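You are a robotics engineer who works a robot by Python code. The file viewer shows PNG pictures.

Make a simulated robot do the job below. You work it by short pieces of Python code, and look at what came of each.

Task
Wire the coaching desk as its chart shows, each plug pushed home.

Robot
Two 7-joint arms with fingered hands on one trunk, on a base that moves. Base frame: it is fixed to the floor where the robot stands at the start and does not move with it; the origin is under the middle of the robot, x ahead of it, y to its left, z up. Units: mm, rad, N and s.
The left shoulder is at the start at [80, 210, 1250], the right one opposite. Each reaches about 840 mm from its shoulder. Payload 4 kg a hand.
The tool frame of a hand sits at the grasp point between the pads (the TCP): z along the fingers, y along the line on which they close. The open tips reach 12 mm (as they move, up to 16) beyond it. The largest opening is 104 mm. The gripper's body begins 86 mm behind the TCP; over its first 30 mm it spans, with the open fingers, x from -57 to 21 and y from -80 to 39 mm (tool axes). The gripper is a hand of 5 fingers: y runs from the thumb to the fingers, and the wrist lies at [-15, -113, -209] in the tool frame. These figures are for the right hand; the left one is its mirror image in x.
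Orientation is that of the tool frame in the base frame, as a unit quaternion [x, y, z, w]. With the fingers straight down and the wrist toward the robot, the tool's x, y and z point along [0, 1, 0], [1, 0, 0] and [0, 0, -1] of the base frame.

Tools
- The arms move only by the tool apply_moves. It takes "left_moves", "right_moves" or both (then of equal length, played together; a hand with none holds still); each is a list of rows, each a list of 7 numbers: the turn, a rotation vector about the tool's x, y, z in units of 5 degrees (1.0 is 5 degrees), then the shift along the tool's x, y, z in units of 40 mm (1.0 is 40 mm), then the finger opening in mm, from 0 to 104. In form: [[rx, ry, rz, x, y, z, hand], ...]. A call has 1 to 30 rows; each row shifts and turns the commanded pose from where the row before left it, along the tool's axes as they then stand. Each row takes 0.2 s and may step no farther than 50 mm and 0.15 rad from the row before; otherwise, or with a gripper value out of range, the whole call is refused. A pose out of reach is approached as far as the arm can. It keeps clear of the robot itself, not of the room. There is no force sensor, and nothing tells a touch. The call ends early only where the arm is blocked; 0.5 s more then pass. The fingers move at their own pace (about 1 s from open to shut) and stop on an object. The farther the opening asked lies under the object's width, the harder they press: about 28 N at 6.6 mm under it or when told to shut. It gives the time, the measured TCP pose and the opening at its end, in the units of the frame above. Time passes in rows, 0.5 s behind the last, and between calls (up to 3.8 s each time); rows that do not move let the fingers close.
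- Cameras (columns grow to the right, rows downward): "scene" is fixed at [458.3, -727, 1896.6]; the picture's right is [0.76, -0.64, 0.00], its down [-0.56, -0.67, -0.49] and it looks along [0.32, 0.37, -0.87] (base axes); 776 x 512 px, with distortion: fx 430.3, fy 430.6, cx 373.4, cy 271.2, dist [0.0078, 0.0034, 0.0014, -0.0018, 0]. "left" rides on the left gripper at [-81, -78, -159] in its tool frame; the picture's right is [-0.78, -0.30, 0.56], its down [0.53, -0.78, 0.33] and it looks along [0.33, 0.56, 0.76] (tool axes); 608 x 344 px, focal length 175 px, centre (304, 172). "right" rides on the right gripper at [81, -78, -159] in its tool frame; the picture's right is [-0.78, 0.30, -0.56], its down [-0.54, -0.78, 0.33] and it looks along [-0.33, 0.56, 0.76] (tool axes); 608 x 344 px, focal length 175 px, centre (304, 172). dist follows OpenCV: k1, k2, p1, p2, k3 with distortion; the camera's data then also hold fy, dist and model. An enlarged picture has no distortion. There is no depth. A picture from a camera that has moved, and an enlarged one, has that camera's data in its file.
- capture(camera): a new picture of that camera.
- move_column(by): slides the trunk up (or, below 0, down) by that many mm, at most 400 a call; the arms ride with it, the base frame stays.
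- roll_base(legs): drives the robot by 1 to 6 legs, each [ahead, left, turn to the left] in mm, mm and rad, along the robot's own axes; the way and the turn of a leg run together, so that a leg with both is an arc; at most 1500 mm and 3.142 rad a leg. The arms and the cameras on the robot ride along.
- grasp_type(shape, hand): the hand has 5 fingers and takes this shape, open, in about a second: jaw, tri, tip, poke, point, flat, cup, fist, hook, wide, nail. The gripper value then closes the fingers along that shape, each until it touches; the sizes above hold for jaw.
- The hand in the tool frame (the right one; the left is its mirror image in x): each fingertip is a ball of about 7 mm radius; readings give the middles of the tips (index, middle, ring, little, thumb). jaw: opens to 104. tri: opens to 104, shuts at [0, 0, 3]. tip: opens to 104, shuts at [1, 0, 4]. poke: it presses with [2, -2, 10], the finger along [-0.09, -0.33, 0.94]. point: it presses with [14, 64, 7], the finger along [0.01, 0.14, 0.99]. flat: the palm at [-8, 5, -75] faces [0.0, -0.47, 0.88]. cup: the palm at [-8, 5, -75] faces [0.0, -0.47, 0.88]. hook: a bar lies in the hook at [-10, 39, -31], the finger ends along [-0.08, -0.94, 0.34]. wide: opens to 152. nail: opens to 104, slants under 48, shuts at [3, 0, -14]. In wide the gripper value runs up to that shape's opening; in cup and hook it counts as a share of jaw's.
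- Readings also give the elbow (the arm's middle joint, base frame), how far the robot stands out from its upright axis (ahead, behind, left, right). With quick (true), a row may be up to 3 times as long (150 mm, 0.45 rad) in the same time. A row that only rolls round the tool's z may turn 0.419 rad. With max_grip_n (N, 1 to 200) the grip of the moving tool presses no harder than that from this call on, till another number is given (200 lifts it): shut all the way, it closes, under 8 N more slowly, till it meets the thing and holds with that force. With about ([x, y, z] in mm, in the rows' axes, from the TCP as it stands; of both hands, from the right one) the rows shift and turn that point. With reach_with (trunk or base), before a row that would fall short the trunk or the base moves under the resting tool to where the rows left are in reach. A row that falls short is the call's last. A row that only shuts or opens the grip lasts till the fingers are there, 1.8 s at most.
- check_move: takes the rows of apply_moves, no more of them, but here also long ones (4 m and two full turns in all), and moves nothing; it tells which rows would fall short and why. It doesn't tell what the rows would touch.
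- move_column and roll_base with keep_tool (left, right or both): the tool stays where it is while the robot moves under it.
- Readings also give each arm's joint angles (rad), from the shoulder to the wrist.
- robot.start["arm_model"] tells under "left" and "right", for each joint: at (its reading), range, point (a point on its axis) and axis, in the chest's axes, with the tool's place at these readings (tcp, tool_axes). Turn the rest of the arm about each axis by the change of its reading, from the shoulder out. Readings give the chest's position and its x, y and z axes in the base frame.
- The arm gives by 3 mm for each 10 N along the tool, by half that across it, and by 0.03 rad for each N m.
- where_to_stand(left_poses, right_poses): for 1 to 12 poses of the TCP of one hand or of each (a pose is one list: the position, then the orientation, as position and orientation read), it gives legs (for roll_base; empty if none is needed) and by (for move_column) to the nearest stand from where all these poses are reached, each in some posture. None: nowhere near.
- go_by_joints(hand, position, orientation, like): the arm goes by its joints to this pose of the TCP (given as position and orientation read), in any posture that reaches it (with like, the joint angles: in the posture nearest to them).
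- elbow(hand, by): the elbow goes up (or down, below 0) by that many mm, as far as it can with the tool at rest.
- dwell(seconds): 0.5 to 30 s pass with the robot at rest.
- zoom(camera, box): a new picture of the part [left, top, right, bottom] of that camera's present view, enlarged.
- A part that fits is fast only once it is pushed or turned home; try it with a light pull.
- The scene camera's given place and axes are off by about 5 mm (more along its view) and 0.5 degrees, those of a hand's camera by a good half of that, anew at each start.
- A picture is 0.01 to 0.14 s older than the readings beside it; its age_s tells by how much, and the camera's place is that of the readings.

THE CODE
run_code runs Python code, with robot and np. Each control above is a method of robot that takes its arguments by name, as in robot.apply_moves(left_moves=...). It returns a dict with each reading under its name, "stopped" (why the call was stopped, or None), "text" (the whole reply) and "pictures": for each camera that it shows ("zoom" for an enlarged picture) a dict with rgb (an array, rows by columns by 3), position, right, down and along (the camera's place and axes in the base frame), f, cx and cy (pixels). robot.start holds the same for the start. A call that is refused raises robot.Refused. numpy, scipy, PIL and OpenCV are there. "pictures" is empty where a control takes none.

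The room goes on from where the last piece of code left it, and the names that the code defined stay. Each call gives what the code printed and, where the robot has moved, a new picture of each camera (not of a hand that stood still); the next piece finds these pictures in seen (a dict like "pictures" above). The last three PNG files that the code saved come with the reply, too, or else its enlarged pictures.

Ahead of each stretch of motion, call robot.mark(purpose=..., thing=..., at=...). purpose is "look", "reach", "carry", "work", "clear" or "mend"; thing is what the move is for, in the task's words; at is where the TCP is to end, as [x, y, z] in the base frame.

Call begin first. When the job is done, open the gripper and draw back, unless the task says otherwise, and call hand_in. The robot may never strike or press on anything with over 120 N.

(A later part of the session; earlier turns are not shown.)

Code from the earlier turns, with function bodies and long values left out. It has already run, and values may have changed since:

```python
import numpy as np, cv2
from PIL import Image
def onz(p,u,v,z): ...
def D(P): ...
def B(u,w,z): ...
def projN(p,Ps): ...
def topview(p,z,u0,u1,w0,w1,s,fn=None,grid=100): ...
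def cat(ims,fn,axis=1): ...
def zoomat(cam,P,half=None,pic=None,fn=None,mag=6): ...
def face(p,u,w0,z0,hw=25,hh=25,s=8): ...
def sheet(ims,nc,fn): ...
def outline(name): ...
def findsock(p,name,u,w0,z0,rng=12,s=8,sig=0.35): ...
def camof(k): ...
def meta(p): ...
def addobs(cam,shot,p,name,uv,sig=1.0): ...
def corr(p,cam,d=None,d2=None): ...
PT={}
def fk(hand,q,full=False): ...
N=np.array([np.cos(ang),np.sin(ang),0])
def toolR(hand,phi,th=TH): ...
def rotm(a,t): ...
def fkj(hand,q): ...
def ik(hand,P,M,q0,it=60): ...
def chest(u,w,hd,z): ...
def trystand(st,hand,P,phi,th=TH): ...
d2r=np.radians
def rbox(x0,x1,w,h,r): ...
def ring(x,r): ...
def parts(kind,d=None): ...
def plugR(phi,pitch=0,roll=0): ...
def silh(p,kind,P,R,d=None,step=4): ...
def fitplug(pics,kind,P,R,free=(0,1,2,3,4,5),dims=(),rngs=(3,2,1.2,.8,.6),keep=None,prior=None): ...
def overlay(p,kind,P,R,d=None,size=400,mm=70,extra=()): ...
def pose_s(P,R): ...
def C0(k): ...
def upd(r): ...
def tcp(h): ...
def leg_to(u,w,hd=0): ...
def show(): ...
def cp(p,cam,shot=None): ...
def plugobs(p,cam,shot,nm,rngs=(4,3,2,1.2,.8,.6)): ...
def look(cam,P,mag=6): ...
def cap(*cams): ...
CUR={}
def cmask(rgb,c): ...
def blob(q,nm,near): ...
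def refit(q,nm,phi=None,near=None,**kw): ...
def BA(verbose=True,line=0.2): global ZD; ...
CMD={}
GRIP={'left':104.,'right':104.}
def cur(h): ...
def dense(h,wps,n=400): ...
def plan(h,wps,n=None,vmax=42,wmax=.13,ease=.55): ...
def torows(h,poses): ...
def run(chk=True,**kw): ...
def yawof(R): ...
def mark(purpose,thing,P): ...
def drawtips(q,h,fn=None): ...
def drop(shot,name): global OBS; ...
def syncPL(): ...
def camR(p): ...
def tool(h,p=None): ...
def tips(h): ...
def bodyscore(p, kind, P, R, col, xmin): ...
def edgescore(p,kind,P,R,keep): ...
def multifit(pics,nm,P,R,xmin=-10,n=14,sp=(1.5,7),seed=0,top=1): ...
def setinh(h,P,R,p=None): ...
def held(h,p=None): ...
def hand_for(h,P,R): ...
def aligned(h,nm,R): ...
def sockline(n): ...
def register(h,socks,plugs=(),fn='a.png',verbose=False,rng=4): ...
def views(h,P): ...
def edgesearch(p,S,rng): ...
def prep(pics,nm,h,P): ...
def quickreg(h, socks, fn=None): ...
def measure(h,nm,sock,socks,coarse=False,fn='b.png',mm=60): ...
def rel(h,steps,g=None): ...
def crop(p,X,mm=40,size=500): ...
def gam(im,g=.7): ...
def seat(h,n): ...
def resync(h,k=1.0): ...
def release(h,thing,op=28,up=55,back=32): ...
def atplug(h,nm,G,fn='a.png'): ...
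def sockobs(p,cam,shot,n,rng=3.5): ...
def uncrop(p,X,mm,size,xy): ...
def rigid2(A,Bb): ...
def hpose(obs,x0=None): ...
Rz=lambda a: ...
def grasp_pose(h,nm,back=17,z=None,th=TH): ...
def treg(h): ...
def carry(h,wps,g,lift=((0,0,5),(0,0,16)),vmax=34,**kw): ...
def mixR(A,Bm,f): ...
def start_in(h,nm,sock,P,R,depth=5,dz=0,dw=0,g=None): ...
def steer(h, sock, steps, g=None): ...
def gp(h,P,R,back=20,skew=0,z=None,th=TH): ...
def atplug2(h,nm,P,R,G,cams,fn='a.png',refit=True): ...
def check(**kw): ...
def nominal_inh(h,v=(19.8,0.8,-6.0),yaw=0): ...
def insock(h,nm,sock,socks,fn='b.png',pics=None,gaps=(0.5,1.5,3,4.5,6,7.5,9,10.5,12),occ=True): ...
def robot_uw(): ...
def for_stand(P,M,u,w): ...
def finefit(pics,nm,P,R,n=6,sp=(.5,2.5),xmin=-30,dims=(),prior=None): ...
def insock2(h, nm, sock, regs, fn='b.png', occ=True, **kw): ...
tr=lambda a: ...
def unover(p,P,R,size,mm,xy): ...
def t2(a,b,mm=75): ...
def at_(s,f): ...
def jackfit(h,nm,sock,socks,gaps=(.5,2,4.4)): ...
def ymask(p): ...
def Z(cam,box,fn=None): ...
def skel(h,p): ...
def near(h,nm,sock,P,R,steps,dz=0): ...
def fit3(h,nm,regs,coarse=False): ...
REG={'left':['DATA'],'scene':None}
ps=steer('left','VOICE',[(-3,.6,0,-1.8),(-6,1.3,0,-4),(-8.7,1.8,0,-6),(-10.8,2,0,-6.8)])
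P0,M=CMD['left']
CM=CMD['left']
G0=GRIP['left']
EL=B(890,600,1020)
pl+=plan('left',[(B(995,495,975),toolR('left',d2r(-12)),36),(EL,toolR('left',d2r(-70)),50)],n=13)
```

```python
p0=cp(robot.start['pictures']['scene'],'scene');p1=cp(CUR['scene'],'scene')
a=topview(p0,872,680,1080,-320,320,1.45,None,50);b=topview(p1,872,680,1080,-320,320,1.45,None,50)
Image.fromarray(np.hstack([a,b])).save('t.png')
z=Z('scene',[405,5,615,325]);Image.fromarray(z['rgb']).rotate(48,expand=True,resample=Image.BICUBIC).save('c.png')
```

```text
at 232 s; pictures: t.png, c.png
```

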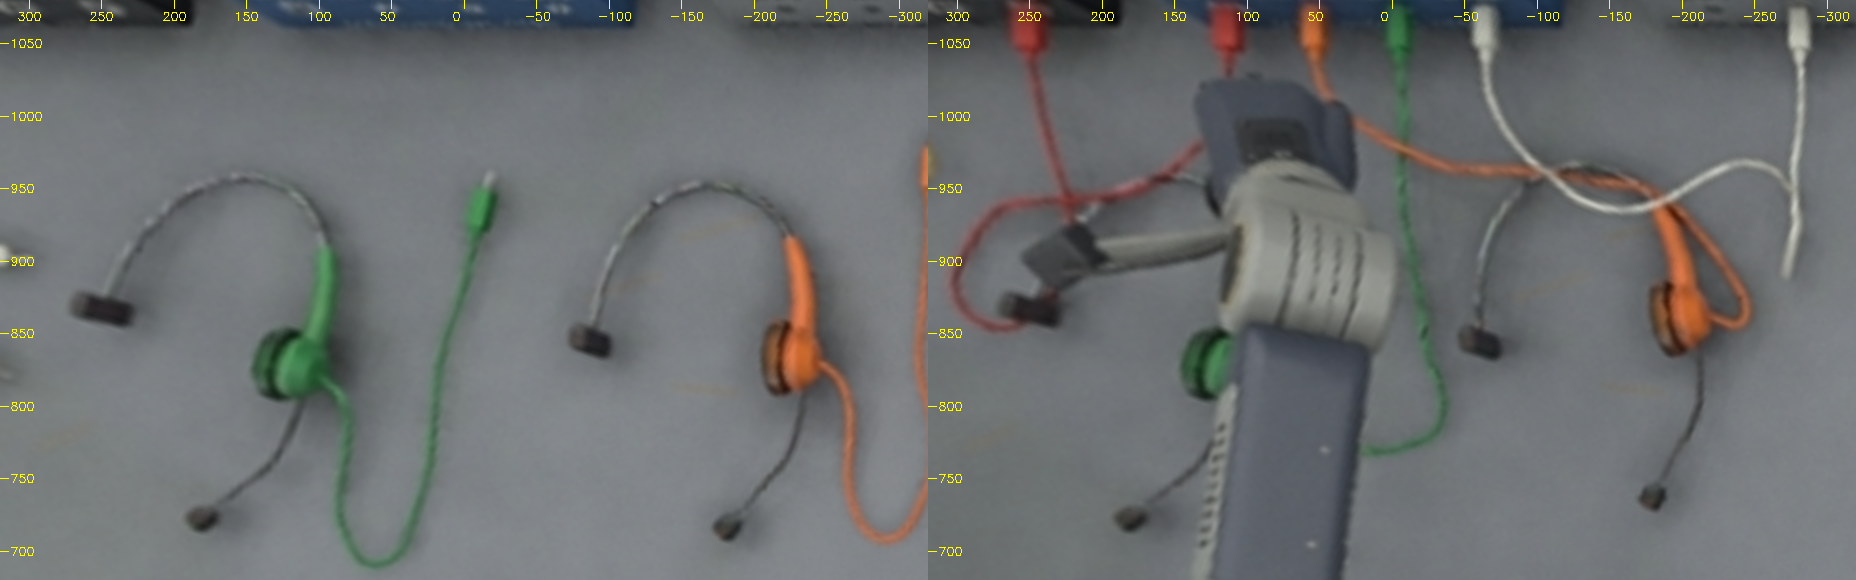

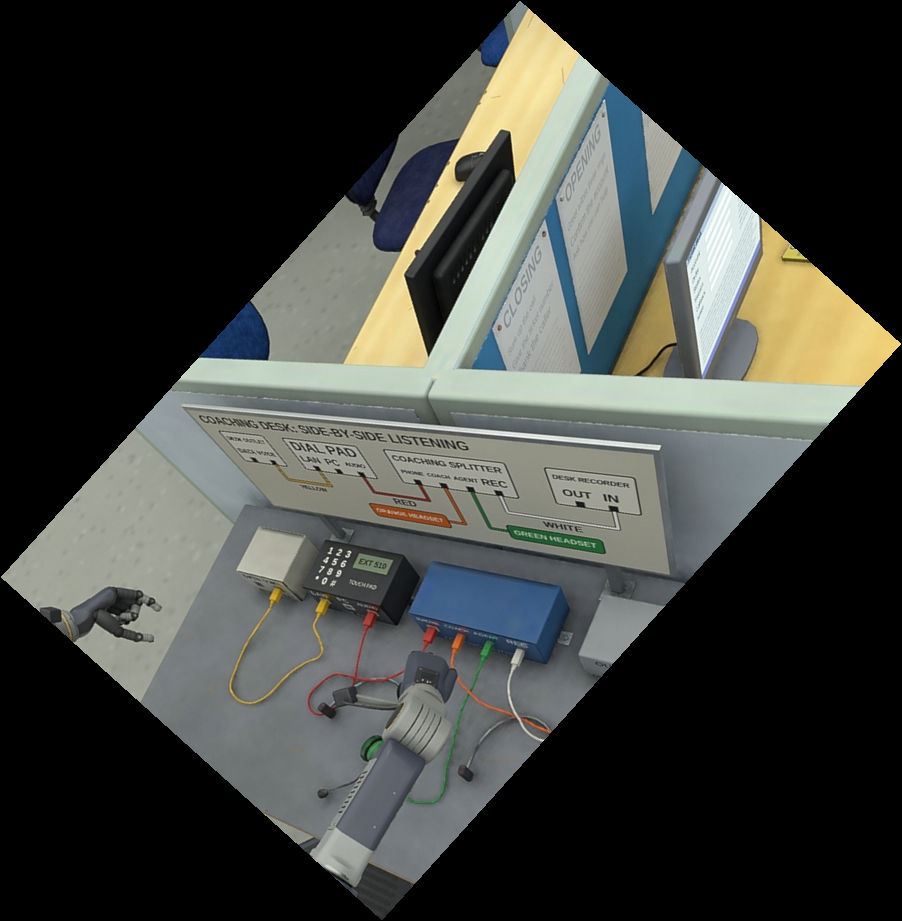

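Request:
hand_in()

```text
Handed in.
```

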